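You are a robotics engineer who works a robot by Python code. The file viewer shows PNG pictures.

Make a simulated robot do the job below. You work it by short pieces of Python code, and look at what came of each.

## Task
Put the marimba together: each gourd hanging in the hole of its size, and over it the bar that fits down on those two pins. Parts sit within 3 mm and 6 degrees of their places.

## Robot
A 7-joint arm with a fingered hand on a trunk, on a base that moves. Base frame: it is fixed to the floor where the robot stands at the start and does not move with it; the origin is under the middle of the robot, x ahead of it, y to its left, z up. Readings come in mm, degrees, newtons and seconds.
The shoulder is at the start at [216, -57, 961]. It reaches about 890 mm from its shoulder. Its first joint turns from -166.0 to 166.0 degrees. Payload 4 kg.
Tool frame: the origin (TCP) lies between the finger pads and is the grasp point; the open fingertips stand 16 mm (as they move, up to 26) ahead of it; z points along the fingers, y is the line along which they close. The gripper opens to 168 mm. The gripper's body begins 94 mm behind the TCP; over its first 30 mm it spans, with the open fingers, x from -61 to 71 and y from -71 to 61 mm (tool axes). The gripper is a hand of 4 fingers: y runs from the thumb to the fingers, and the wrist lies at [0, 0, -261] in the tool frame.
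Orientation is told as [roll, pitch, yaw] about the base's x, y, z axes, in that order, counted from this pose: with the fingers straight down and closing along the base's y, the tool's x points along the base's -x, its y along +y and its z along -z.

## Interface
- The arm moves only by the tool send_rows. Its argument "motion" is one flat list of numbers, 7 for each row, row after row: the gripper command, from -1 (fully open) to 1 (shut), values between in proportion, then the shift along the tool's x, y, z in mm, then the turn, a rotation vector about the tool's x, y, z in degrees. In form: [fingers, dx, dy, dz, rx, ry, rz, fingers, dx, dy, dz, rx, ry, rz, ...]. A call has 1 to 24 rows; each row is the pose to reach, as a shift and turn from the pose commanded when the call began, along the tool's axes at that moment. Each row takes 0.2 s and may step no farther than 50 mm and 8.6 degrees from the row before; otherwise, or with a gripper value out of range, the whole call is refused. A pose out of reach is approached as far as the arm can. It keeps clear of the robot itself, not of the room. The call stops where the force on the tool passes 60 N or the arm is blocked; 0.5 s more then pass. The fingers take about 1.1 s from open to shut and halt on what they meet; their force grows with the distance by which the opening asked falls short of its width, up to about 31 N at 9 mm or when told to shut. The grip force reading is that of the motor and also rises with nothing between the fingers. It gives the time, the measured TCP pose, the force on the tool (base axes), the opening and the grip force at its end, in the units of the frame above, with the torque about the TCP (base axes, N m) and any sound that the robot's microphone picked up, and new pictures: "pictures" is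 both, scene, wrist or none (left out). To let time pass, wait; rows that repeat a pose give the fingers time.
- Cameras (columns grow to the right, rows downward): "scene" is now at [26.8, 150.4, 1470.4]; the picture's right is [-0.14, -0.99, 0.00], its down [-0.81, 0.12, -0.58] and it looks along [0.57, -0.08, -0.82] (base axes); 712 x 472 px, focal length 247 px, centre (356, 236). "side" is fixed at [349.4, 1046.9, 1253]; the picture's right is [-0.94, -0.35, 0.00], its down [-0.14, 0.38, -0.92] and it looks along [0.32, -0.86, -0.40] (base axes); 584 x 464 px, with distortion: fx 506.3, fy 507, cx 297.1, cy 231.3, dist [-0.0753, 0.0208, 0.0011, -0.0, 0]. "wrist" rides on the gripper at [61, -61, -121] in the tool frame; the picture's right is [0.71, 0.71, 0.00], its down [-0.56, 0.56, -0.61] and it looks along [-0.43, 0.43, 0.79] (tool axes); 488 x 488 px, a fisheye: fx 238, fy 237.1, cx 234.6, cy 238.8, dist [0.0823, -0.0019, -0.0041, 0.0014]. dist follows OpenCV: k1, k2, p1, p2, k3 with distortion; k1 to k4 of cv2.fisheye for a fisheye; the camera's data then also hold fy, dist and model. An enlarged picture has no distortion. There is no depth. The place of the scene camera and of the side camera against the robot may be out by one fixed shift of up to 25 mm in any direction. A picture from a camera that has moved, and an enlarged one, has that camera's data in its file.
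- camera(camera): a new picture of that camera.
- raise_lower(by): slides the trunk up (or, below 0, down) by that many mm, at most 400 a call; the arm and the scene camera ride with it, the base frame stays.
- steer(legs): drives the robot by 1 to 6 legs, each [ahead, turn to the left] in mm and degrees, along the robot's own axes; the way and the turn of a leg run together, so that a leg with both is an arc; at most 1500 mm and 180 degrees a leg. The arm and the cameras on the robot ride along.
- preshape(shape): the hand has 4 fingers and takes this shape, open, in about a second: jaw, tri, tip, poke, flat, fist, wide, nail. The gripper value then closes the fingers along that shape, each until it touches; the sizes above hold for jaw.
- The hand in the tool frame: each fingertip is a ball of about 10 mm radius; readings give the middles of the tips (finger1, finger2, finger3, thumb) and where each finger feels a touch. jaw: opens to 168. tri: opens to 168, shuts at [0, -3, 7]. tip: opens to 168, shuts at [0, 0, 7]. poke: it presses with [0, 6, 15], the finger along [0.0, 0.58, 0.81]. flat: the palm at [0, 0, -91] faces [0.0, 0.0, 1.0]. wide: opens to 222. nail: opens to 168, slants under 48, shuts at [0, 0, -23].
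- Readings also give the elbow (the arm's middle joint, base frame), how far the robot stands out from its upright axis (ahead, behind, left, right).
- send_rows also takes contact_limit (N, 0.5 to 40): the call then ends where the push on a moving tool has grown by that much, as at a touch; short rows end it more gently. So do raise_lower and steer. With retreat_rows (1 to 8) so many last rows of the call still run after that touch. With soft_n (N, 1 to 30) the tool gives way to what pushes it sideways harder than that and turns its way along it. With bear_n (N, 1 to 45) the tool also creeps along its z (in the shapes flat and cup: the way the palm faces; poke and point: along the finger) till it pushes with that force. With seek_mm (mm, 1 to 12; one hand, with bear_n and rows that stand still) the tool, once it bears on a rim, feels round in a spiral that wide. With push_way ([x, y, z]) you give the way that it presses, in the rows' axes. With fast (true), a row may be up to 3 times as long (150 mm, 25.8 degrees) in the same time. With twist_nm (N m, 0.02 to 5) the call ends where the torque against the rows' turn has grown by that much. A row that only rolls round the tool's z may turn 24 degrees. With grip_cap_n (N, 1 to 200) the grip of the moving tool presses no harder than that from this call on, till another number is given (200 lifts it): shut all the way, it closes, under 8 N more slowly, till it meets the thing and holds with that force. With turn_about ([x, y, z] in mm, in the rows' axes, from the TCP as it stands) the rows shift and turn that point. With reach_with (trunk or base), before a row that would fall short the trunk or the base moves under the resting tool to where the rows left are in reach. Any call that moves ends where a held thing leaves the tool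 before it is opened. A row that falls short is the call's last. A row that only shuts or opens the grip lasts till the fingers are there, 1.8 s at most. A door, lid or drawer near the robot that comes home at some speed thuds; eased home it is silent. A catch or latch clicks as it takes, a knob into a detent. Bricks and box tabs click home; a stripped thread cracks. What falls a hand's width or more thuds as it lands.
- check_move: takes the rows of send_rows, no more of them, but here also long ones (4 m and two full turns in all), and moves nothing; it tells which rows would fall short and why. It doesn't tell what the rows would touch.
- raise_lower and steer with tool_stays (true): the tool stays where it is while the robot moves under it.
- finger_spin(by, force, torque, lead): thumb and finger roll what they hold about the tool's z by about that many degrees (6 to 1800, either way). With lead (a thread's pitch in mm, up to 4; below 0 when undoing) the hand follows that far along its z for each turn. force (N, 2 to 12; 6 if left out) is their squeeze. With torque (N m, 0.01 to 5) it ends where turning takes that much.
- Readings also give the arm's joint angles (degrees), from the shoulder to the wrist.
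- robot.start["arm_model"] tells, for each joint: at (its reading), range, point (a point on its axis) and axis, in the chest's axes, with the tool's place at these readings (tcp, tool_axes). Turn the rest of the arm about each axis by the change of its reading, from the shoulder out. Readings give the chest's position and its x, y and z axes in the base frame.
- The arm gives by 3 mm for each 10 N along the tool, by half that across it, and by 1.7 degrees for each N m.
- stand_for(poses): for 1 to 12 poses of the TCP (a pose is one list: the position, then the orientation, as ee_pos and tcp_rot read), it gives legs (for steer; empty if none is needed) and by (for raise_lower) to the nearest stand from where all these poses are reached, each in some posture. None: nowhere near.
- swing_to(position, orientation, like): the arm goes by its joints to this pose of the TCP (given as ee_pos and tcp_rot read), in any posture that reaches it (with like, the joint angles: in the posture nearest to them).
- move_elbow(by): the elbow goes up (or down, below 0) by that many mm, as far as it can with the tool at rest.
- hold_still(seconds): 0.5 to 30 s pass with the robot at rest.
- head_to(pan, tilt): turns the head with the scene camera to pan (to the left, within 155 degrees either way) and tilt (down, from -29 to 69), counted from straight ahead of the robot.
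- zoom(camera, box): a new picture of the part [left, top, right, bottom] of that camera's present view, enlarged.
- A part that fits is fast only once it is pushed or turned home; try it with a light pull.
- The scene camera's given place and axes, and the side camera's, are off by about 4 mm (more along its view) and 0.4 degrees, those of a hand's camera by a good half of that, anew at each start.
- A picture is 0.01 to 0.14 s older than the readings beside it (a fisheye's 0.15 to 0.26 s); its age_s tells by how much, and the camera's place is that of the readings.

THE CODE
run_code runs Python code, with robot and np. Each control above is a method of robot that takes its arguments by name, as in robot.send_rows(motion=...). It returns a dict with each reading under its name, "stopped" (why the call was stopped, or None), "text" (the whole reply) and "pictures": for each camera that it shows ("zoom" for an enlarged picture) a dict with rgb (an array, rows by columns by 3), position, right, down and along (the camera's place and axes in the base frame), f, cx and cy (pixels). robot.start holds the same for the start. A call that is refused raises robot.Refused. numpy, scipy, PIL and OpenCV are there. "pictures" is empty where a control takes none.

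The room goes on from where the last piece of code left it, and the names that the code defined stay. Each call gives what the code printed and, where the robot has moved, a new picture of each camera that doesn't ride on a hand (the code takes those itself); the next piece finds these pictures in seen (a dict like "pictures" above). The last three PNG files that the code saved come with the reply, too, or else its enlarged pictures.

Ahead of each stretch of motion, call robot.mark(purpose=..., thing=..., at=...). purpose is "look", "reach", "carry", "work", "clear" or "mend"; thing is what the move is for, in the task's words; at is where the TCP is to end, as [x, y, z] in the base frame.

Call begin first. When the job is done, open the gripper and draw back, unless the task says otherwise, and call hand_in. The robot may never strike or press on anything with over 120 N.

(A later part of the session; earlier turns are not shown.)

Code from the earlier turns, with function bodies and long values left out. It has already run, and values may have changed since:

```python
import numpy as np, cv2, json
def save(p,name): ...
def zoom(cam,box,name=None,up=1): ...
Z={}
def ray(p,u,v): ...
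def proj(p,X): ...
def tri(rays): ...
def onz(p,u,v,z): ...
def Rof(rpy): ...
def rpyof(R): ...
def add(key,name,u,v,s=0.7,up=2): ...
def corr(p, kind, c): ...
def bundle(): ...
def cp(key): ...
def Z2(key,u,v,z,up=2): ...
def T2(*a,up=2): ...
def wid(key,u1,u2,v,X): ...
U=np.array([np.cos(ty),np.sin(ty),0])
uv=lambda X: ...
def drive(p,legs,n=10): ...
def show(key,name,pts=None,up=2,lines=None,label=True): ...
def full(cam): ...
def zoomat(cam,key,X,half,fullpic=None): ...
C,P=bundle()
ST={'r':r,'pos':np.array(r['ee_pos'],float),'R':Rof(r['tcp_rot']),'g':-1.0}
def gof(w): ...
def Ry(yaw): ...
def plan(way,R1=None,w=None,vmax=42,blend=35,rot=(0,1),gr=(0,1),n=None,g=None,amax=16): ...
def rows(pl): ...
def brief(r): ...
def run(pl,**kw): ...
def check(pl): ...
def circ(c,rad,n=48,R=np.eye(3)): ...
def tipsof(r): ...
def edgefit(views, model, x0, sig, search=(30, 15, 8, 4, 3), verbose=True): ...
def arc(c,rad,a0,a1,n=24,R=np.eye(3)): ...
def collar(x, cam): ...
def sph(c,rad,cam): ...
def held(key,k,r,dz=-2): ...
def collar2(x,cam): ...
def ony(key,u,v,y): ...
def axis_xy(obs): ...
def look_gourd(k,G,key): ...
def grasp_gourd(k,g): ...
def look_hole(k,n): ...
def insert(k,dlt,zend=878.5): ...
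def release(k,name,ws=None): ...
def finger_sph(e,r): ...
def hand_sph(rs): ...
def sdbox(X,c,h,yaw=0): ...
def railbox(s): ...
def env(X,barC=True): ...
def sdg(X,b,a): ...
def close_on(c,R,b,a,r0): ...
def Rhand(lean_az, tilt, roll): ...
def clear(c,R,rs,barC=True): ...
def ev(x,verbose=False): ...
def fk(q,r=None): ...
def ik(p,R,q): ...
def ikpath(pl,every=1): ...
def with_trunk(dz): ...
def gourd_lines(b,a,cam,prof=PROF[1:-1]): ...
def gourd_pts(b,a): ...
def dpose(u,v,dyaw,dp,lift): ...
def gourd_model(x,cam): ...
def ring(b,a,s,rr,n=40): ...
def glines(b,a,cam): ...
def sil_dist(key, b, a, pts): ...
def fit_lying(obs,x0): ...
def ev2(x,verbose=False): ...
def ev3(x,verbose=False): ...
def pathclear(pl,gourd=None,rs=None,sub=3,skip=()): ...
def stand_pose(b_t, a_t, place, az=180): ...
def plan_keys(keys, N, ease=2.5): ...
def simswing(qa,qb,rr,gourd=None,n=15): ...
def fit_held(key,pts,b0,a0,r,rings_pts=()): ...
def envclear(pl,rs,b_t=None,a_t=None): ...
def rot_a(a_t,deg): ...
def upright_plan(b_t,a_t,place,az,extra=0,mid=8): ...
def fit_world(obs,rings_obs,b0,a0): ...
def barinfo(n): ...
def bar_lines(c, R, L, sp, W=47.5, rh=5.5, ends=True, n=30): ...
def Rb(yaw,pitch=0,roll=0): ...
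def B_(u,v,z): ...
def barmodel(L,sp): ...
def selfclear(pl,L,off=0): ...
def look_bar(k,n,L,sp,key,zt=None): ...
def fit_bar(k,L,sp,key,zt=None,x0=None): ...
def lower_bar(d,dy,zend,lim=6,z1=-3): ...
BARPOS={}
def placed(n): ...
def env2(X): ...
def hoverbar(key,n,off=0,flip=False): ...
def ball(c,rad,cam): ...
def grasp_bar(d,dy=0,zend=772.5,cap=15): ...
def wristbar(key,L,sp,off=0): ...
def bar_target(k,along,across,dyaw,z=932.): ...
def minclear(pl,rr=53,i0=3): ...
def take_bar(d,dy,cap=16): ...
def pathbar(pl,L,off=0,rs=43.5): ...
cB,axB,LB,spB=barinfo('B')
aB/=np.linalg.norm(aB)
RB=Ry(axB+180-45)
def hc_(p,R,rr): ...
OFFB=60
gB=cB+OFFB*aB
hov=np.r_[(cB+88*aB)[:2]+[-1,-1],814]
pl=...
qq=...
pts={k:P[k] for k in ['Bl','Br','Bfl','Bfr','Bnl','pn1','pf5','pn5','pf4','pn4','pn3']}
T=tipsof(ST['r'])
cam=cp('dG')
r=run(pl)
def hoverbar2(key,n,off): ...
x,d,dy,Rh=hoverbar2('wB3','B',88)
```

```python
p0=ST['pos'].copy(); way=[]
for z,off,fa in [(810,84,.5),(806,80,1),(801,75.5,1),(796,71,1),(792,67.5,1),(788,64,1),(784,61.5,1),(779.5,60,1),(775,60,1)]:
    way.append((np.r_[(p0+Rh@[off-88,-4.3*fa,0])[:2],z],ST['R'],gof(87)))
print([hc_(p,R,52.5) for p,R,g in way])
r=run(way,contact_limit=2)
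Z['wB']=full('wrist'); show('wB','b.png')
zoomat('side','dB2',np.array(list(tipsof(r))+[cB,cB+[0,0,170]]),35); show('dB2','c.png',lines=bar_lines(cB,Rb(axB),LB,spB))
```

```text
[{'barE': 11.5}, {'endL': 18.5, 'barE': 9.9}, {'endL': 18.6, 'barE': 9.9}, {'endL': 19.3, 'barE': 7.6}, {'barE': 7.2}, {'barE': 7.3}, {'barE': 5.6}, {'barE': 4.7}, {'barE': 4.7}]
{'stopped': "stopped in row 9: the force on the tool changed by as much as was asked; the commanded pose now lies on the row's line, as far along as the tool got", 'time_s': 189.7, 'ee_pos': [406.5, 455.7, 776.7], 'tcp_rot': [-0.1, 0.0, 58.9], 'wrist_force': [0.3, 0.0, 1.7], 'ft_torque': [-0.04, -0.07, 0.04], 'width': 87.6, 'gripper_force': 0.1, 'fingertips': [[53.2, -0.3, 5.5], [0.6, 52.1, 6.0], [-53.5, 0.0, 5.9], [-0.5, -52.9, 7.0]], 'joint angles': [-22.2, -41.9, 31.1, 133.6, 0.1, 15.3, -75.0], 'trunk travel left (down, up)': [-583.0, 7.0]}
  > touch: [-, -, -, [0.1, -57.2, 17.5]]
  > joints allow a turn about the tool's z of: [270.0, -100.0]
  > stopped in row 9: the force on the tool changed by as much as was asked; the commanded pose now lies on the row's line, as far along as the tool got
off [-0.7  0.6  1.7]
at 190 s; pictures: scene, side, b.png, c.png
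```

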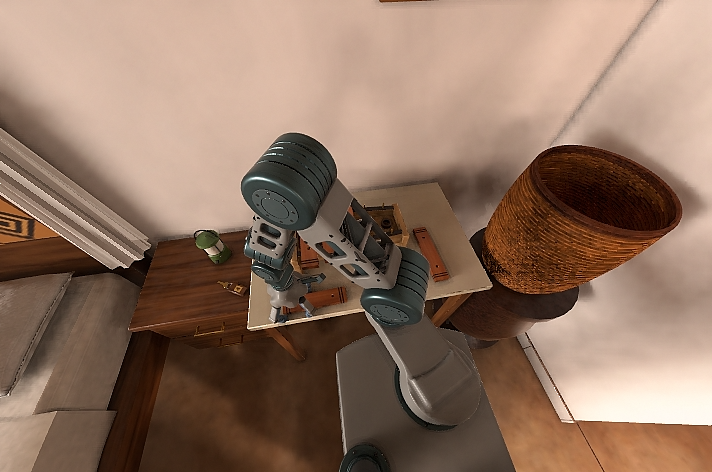

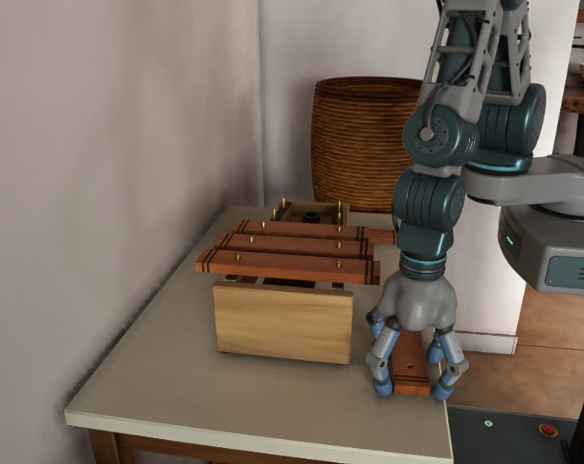

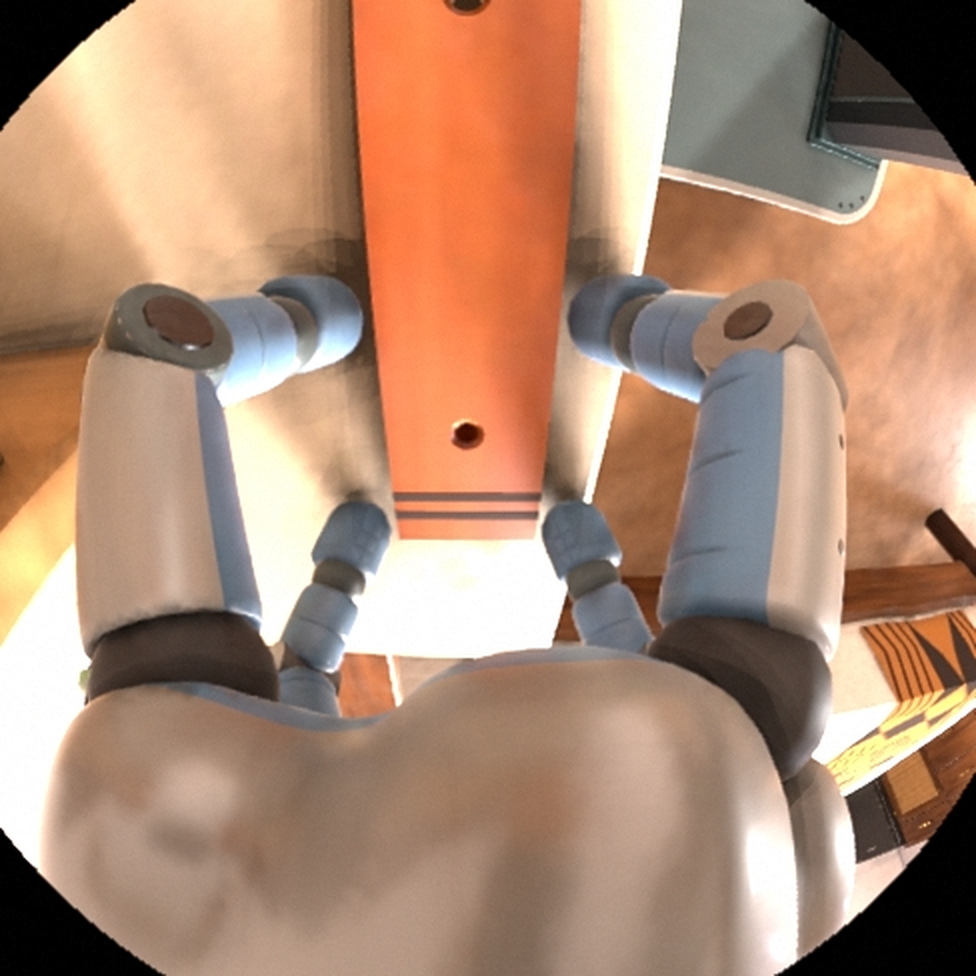

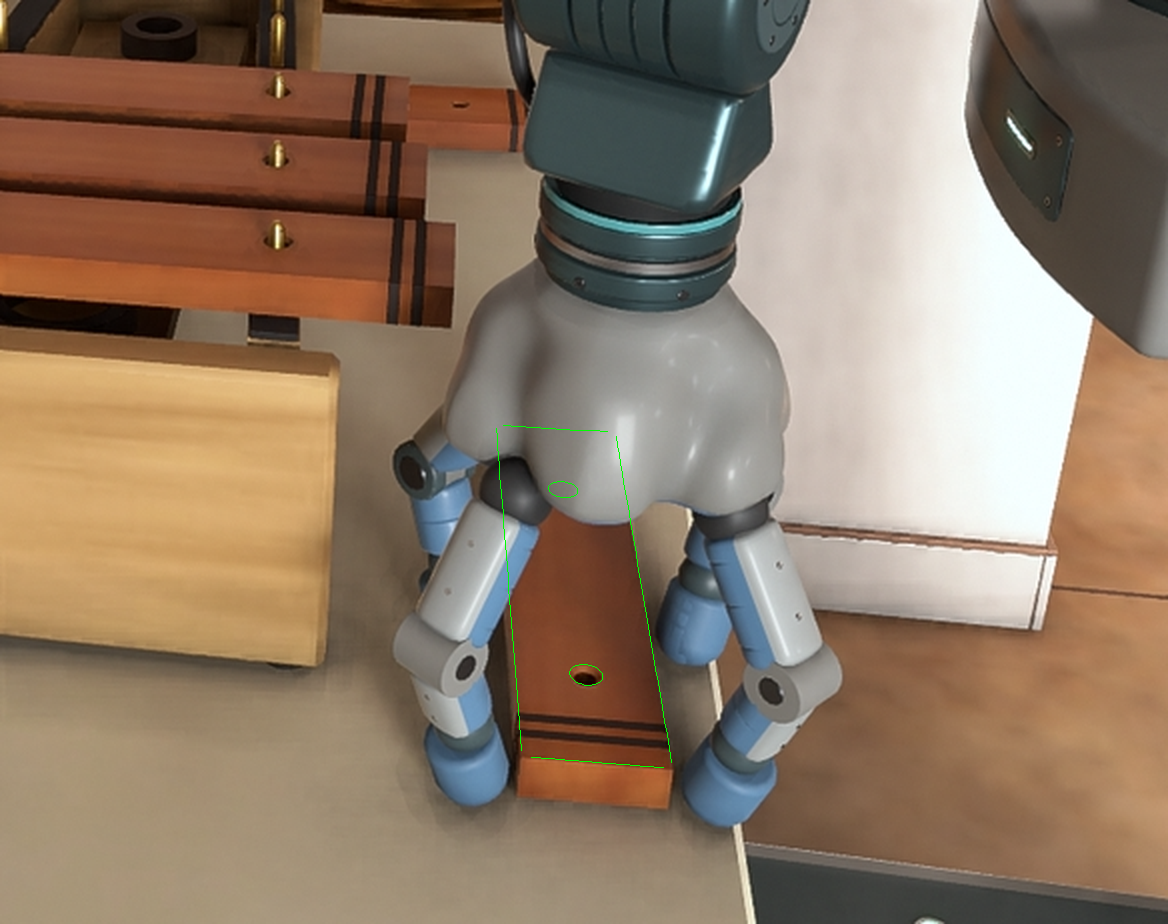

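```python
p0=ST['pos'].copy(); p0[2]=777.4
r=run([(p0,ST['R'],gof(78)),(p0,ST['R'],1.0),(p0,ST['R'],1.0)],grip_cap_n=18)
xw=wristbar('wB5',LB,spB,OFFB)
BB=BARPOS.pop('B')
p0=ST['pos'].copy()
hov,R1=bar_target(5,60.5,-1.2,0.5)
pl=plan([p0+[0,0,8],p0+26*aB-14*U+[0,0,45],p0+30*aB-16*U+[0,0,178],np.r_[hov[:2],955],hov],R1,blend=[5,18,45,18],vmax=36,amax=9,rot=(0.36,0.9))
check(pl); pathbar(pl,LB,OFFB); selfclear(pl,LB,OFFB)
```

```text
{'stopped': None, 'time_s': 190.7, 'ee_pos': [405.8, 455.4, 777.3], 'tcp_rot': [0.2, -0.1, 58.8], 'wrist_force': [-0.8, 0.4, -0.6], 'ft_torque': [0.04, 0.02, -0.02], 'width': 73.7, 'gripper_force': 17.8, 'fingertips': [[41.4, 0.3, 5.8], [-0.1, 43.0, 4.8], [-43.4, -0.3, 5.1], [-1.0, -43.7, 4.8]], 'joint angles': [-22.0, -41.9, 30.9, 133.7, -0.1, 15.2, -75.1], 'trunk travel left (down, up)': [-583.0, 7.0]}
  > mean force: [0.01, 0.31, 0.06]
  > touch: [[37.6, -5.0, 6.2], [-4.4, 38.7, 5.5], [-39.1, 5.3, 5.2], [4.8, -39.1, 4.6]]
  > joints allow a turn about the tool's z of: [270.0, -100.0]
off [-0.7 -0.3 -0.1]
bar in hand: along -65.0 across -2.6 up(at hand) 1.9  dyaw 0.44 pitch -0.42 roll 0.01
25 rows every row is in reach
fingertips at the last pose, as now bent (base frame): [[683.0, 203.0, 929.0], [742.0, 215.0, 930.0], [755.0, 155.0, 930.0], [694.0, 143.0, 930.0]]
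0 [487. 368. 782.] 59 bar {'table': 5} hand {'table': 7, 'barE': 6}
1 [485. 373. 793.] 59 bar {'table': 15} hand {'table': 18, 'barE': 9}
2 [478. 384. 808.] 59 bar {} hand {'barE': 12}
3 [472. 394. 833.] 59 bar {} hand {'barE': 10}
4 [472. 395. 864.] 59 bar {} hand {'barE': 13}
5 [471. 396. 895.] 59 bar {} hand {}
6 [472. 395. 926.] 59 bar {} hand {}
7 [482. 382. 950.] 59 bar {} hand {}
8 [500. 357. 955.] 59 bar {} hand {}
9 [519. 333. 955.] 54 bar {} hand {}
10 [538. 308. 955.] 48 bar {} hand {}
11 [556. 283. 955.] 42 bar {} hand {}
12 [575. 258. 955.] 35 bar {} hand {}
13 [594. 234. 955.] 27 bar {'pins': 30} hand {}
14 [612. 209. 955.] 19 bar {'pins': 30} hand {}
15 [631. 184. 955.] 11 bar {'pins': 30} hand {}
16 [649. 159. 955.] 2 bar {'pins': 30} hand {}
17 [668. 135. 955.] -6 bar {'pins': 30} hand {}
18 [687. 110. 955.] -13 bar {'pins': 30} hand {}
19 [705.  85. 955.] -20 bar {'pins': 30} hand {}
20 [722.  63. 955.] -26 bar {'pins': 30} hand {}
21 [735.  45. 954.] -31 bar {'pins': 29} hand {}
22 [741.  37. 944.] -34 bar {'pins': 19} hand {}
23 [741.  37. 935.] -34 bar {'pins': 10} hand {}
24 [741.  37. 932.] -34 bar {'pins': 6} hand {}
[487. 368. 782.] [-22. -42.  30. 134.   0.  16. -75.] 0.0 link 80 {'table': 5}
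[485. 373. 793.] [-23. -42.  28. 134.   0.  18. -74.] 0.0 link 80 {'table': 15}
[478. 384. 808.] [-24. -42.  25. 133.   0.  22. -73.] 0.0 link 81 {}
[472. 394. 833.] [-25. -43.  20. 132.   0.  27. -71.] 0.0 link 83 {}
[472. 395. 864.] [-25. -43.  15. 132.   0.  34. -71.] 0.0 link 83 {}
[471. 396. 895.] [-25. -43.   9. 131.   0.  40. -71.] 0.0 link 83 {}
[472. 395. 926.] [-25. -43.   5. 129.   0.  47. -71.] 0.0 link 84 {}
[482. 382. 950.] [-23. -43.   1. 128.   0.  52. -73.] 0.0 link 84 {}
[500. 357. 955.] [-20. -42.  -1. 129.   0.  52. -77.] 0.0 link 86 {}
[519. 333. 955.] [-16. -41.  -2. 130.   0.  52. -77.] 0.0 link 82 {}
[538. 308. 955.] [-13. -39.  -3. 131.   0.  52. -76.] 0.0 link 77 {}
[556. 283. 955.] [-11. -37.  -3. 131.   0.  52. -75.] 0.0 link 73 {}
[575. 258. 955.] [ -8. -34.  -3. 131.   0.  52. -73.] 0.0 link 69 {}
[594. 234. 955.] [ -6. -31.  -2. 130.   0.  52. -70.] 0.0 link 68 {}
[612. 209. 955.] [ -3. -28.  -1. 129.   0.  52. -67.] 0.0 link 68 {}
[631. 184. 955.] [ -1. -25.   0. 127.   0.  53. -64.] 0.0 link 72 {}
[649. 159. 955.] [  1. -22.   2. 125.   0.  53. -61.] 0.0 link 78 {}
[668. 135. 955.] [  2. -19.   5. 122.   0.  53. -58.] 0.0 link 88 {}
[687. 110. 955.] [  4. -17.   7. 118.   0.  54. -55.] 0.0 link 101 {}
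[705.  85. 955.] [  5. -14.  11. 114.   0.  55. -52.] 0.0 link 117 {}
[722.  63. 955.] [  6. -12.  14. 110.   0.  56. -49.] 0.0 link 133 {}
[735.  45. 954.] [  7. -10.  16. 107.  -0.  57. -46.] 0.0 link 147 {}
[741.  37. 944.] [  8.  -9.  18. 106.  -0.  56. -45.] 0.0 link 154 {}
[741.  37. 935.] [  8.  -9.  19. 107.  -0.  54. -45.] 0.0 link 154 {'pins': 22}
[741.  37. 932.] [  8.  -9.  19. 107.  -0.  53. -45.] 0.0 link 154 {'pins': 21}
at 191 s; pictures: scene, side, a.png, b.png
```

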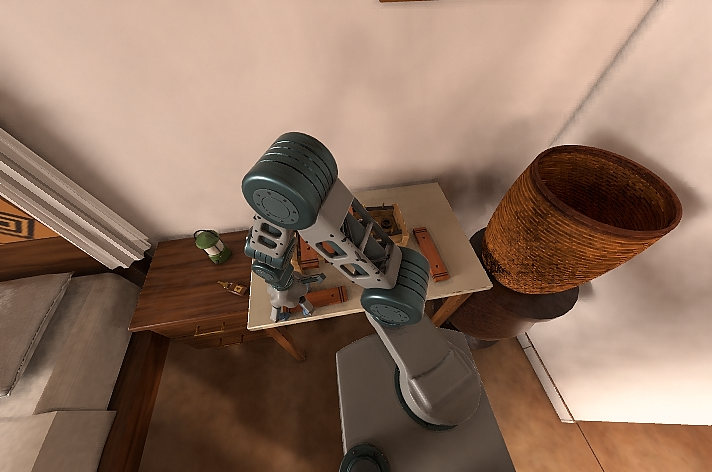

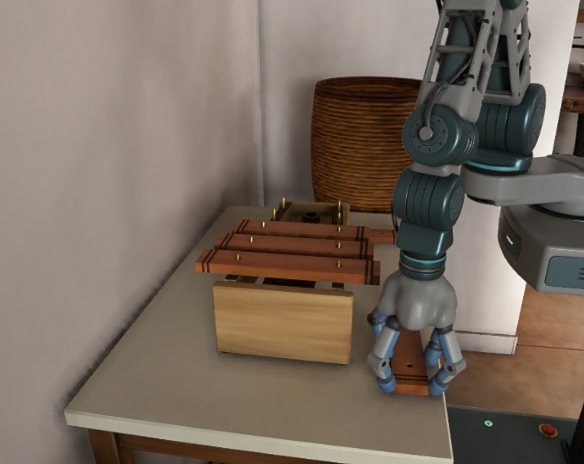

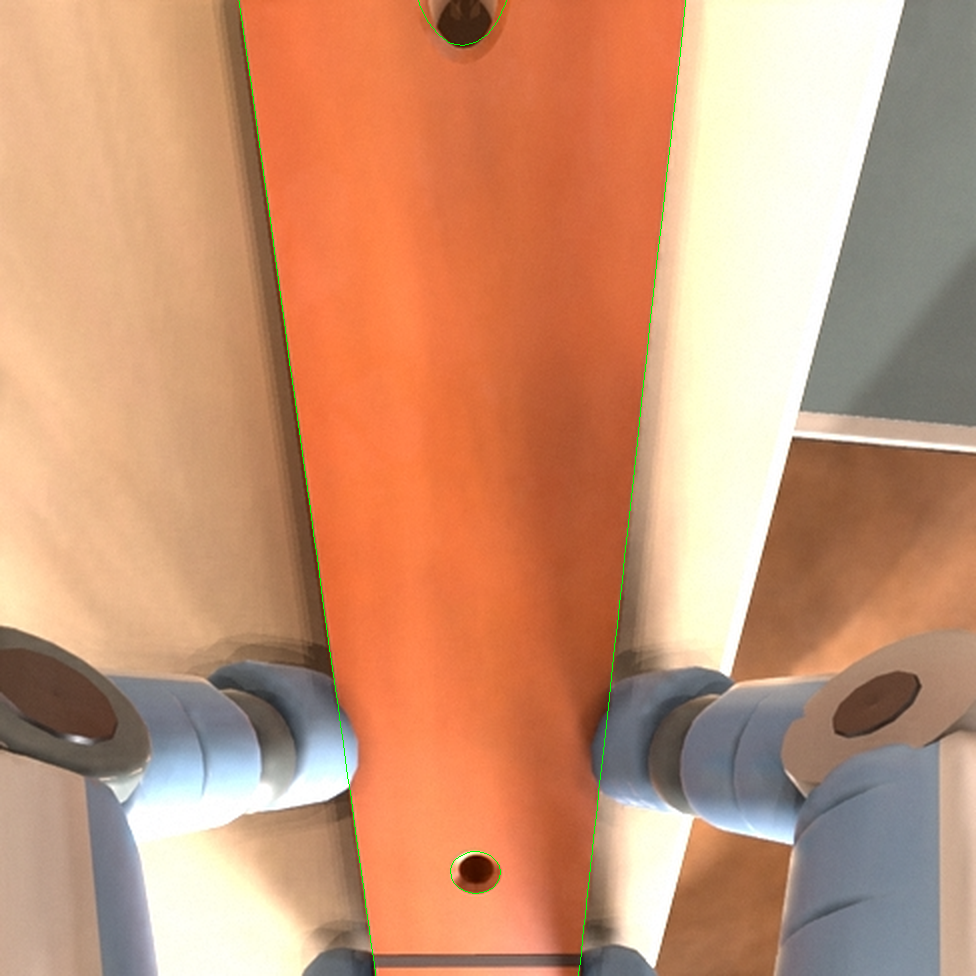

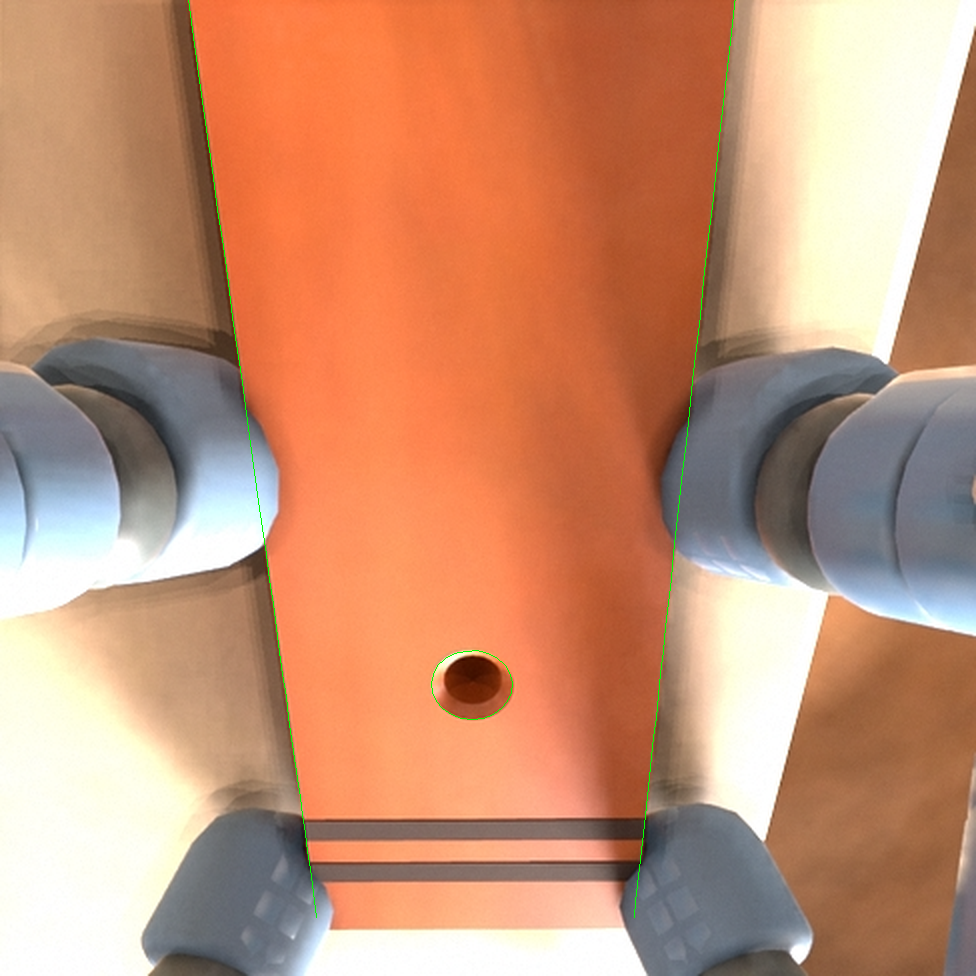

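```python
hov,R1=bar_target(5,62.8,-0.6,0.35)
robot.mark(purpose='carry',thing='shortest bar',at=[float(hov[0]),float(hov[1]),901.])
r=run(plan([p0+[0,0,7],p0+22*aB-12*U+[0,0,34]],blend=5,vmax=16,amax=7))
x2=wristbar('wB6',LB,spB,OFFB)
if abs(x2[4]-xw[4])<1.0 and r['gripper_force']>14 and not r['stopped']:
    pl=plan([p0+30*aB-16*U+[0,0,55],p0+30*aB-16*U+[0,0,178],np.r_[hov[:2],955],hov],R1,blend=[10,45,18],vmax=37,amax=11,rot=(0.27,0.9))
    print(len(pl)); minclear(pl,43.5,0)
    r=run(pl)
    xw=wristbar('wB7',LB,spB,OFFB)
    look_bar(5,'B',LB,spB,'B7')
    x,d,dy=fit_bar(5,LB,spB,'B7')
```

```text
{'stopped': None, 'time_s': 192.3, 'ee_pos': [390.7, 473.1, 811.2], 'tcp_rot': [0.2, -0.1, 58.8], 'wrist_force': [0.0, -0.1, -0.7], 'ft_torque': [0.06, 0.02, -0.01], 'width': 73.7, 'gripper_force': 18.0, 'fingertips': [[41.4, 0.3, 5.8], [-0.1, 43.0, 4.8], [-43.4, -0.3, 5.1], [-1.0, -43.7, 4.8]], 'joint angles': [-24.7, -42.4, 24.4, 133.0, -0.1, 22.5, -72.0], 'trunk travel left (down, up)': [-583.0, 7.0]}
  > touch: [[37.7, -5.0, 6.2], [-5.0, 37.4, 4.9], [-39.5, 4.8, 5.1], [5.0, -39.7, 5.3]]
  > joints allow a turn about the tool's z of: [270.0, -100.0]
off [ 1.2 -1.6 -0.2]
bar in hand: along -64.3 across -0.7 up(at hand) 1.7  dyaw -1.28 pitch 7.57 roll 0.04
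at 192 s; pictures: scene, side, a.png, b.png
```

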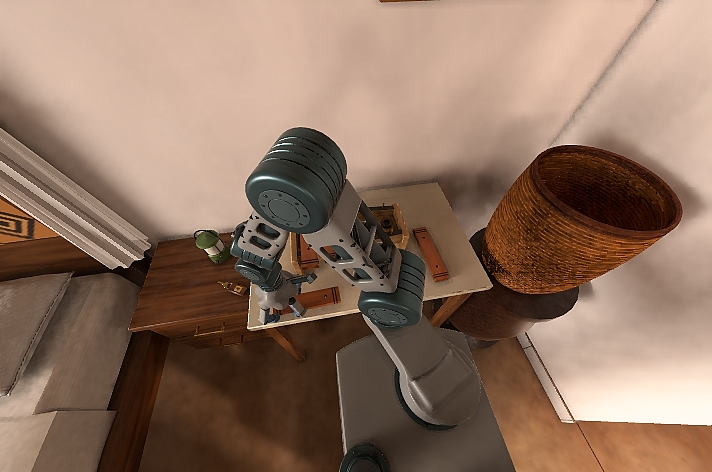

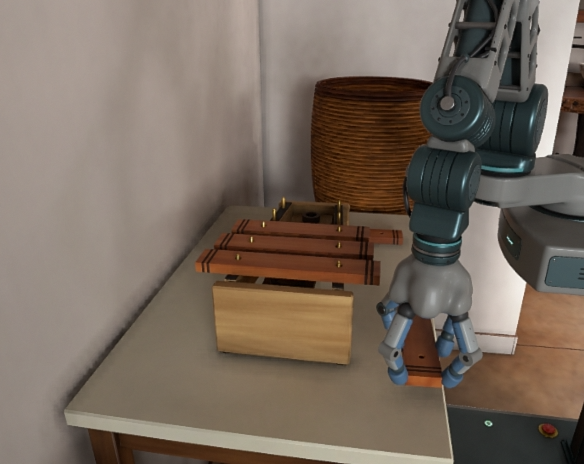

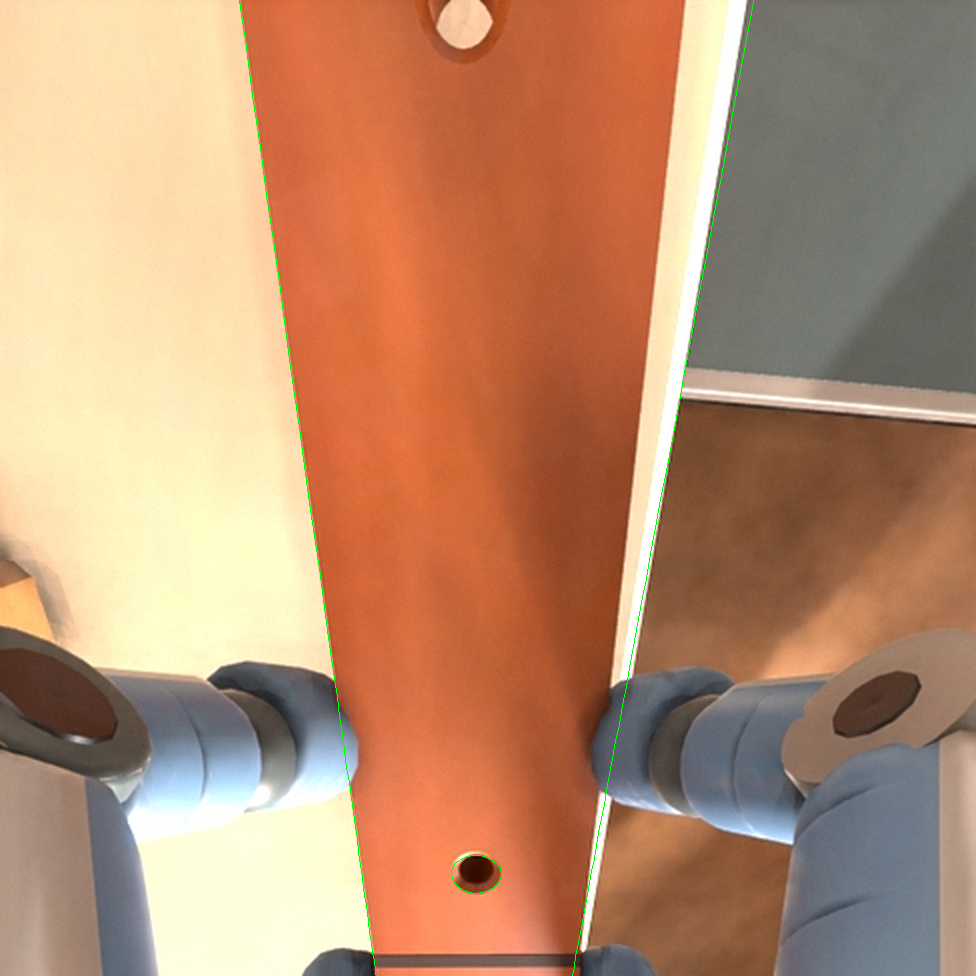

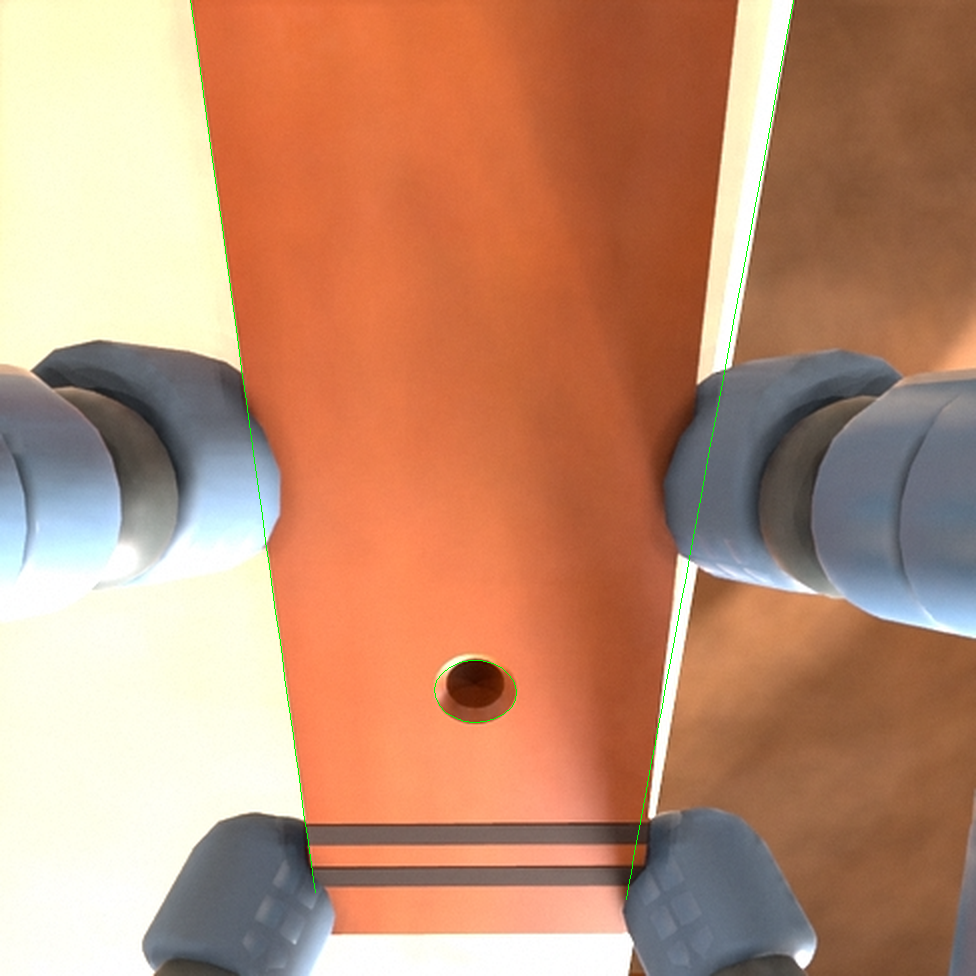

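```python
pl=plan([p0+30*aB-16*U+[0,0,55],p0+30*aB-16*U+[0,0,178],np.r_[hov[:2],955],hov],R1,blend=[10,45,18],vmax=37,amax=11,rot=(0.27,0.9))
print(len(pl)); mc=minclear(pl,43.5,0)
if mc>8:
    r=run(pl)
    xw=wristbar('wB7',LB,spB,OFFB)
    look_bar(5,'B',LB,spB,'B7')
    x,d,dy=fit_bar(5,LB,spB,'B7')
```

```text
22
{'barE': 13.3}
{'stopped': None, 'time_s': 197.4, 'ee_pos': [719.3, 180.7, 931.5], 'tcp_rot': [0.0, 0.0, -33.6], 'wrist_force': [0.4, 0.3, -1.7], 'ft_torque': [0.05, -0.08, 0.01], 'width': 72.5, 'gripper_force': 17.9, 'fingertips': [[41.4, 0.3, 5.8], [-0.1, 42.5, 4.6], [-43.4, -0.3, 5.1], [-1.0, -43.7, 4.8]], 'joint angles': [7.8, -9.3, 19.5, 107.0, -0.2, 53.4, -45.0], 'trunk travel left (down, up)': [-583.0, 7.0]}
  > touch: [[38.3, -4.7, 5.8], [-5.0, 38.2, 5.2], [-39.8, 4.2, 5.7], [4.8, -39.2, 4.6]]
  > joints allow a turn about the tool's z of: [230.0, -130.0]
off [-2.6 -1.3 -0.5]
bar in hand: along -64.1 across -2.4 up(at hand) 2.0  dyaw 0.43 pitch -0.53 roll 0.01
fit [659.45, 169.66, 928.33, 11.48, -0.52, 200.29, 112.38] n 309 med 0.33
bar minus pins: along -0.8 across 0.0  top z 928.3 dyaw -0.24 pitch -0.52
at 197 s; pictures: scene, side, a.png, c.png, b.png
```

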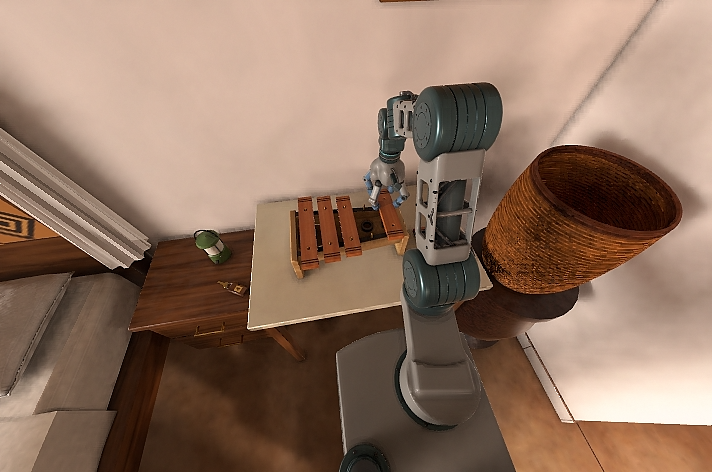

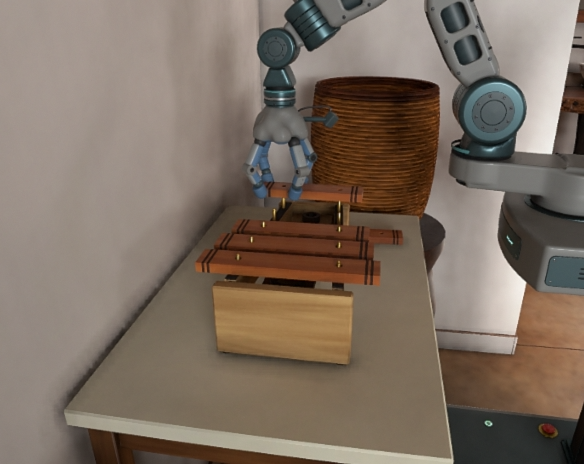

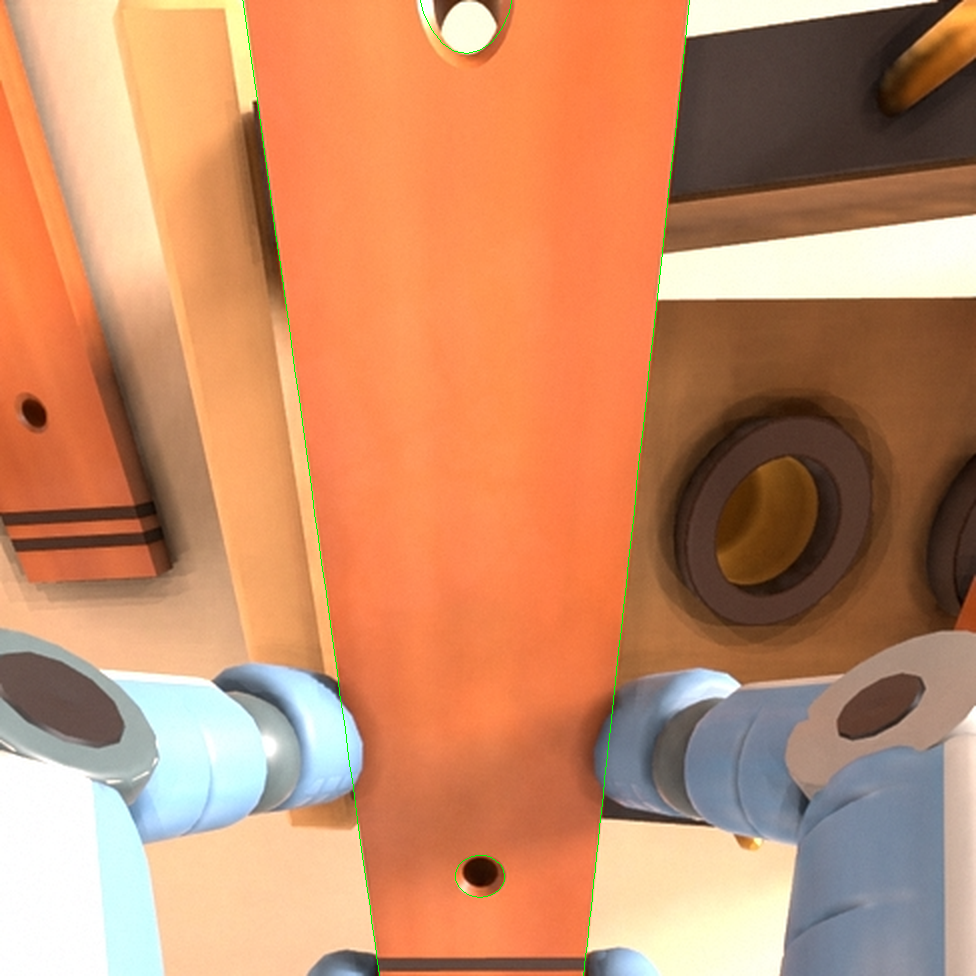

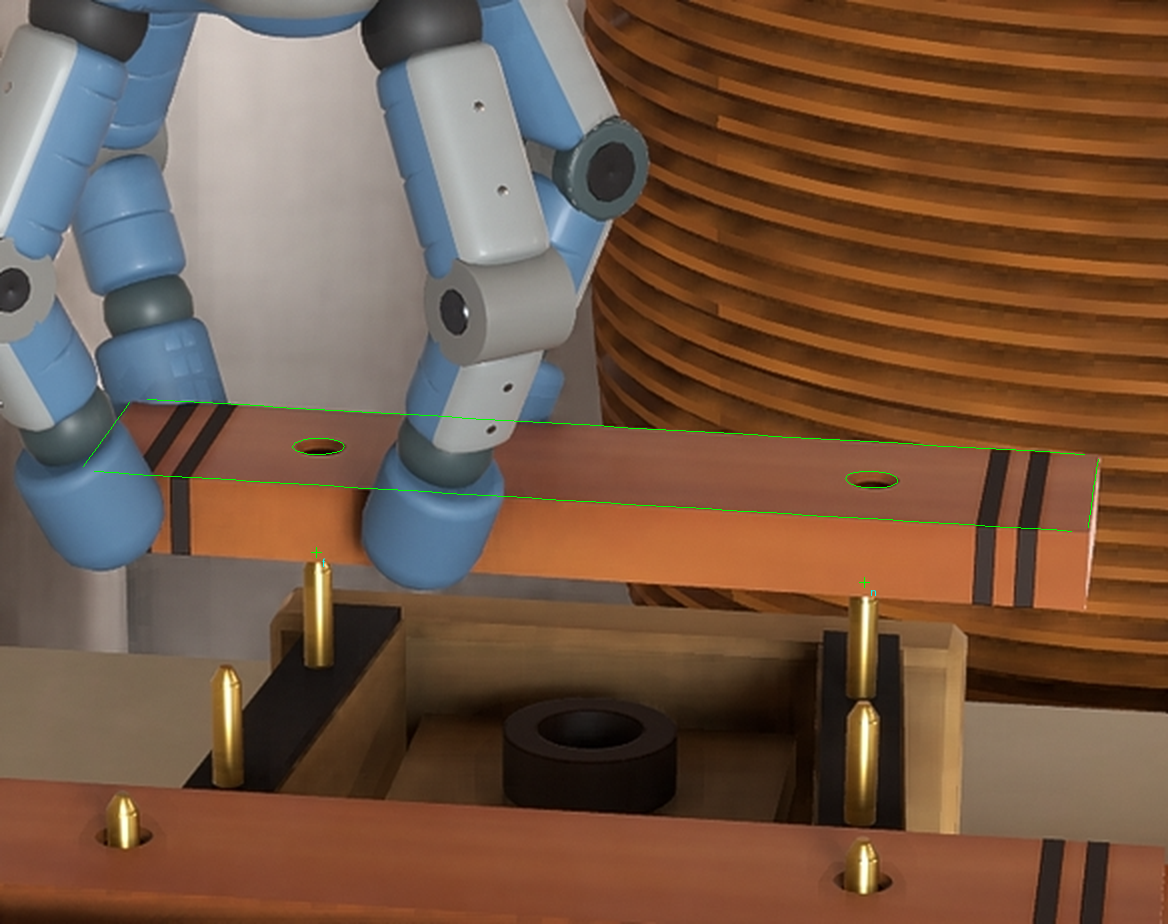

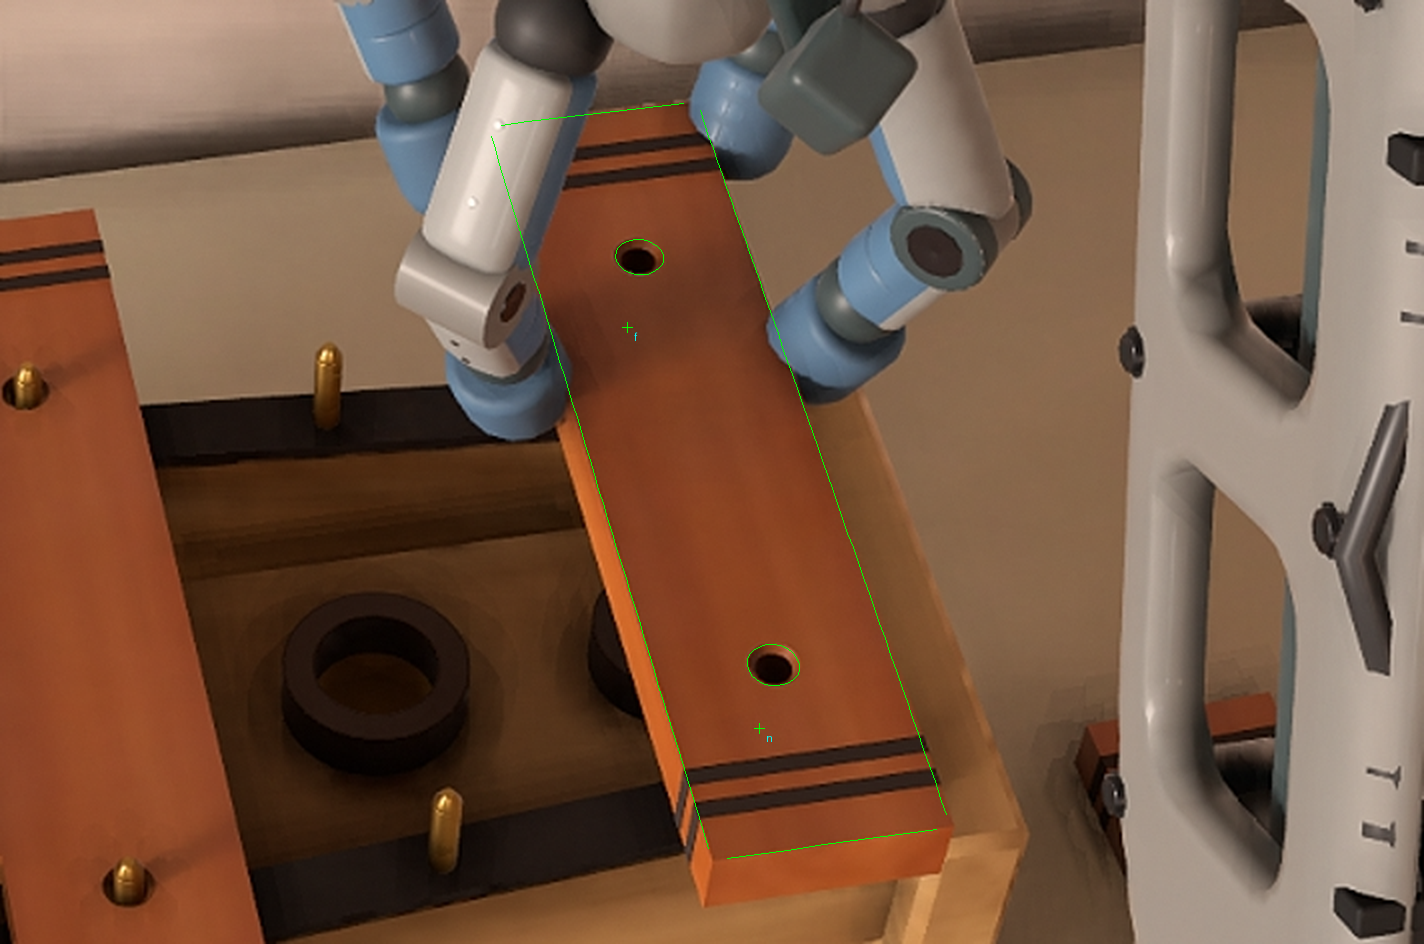

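```python
r=lower_bar(Rb(11.7)@np.array([0.4,0.2,0]),0.15,900.3)
look_bar(5,'B',LB,spB,'B8')
x,d,dy=fit_bar(5,LB,spB,'B8')
```

```text
{'stopped': None, 'time_s': 199.5, 'ee_pos': [721.1, 180.6, 900.8], 'tcp_rot': [0.0, 0.1, -33.6], 'wrist_force': [0.9, -0.1, 0.3], 'ft_torque': [-0.02, 0.02, 0.02], 'width': 72.5, 'gripper_force': 18.5, 'fingertips': [[41.4, 0.3, 5.8], [-0.1, 42.5, 4.6], [-43.4, -0.3, 5.1], [-1.0, -43.7, 4.8]], 'joint angles': [7.9, -9.3, 23.3, 108.5, -0.2, 48.3, -45.0], 'trunk travel left (down, up)': [-583.0, 7.0]}
  > touch: [[37.5, -5.0, 5.8], [-5.2, 38.1, 5.6], [-39.3, 5.4, 5.0], [4.4, -39.2, 4.7]]
  > joints allow a turn about the tool's z of: [230.0, -130.0]
off [-1.1 -1.6  0.5]
fit [660.14, 169.29, 898.07, 11.65, -0.24, 200.15, 112.25] n 306 med 0.31
bar minus pins: along -0.2 across -0.5  top z 898.1 dyaw -0.07 pitch -0.24
at 199 s; pictures: scene, side, c.png, b.png
```

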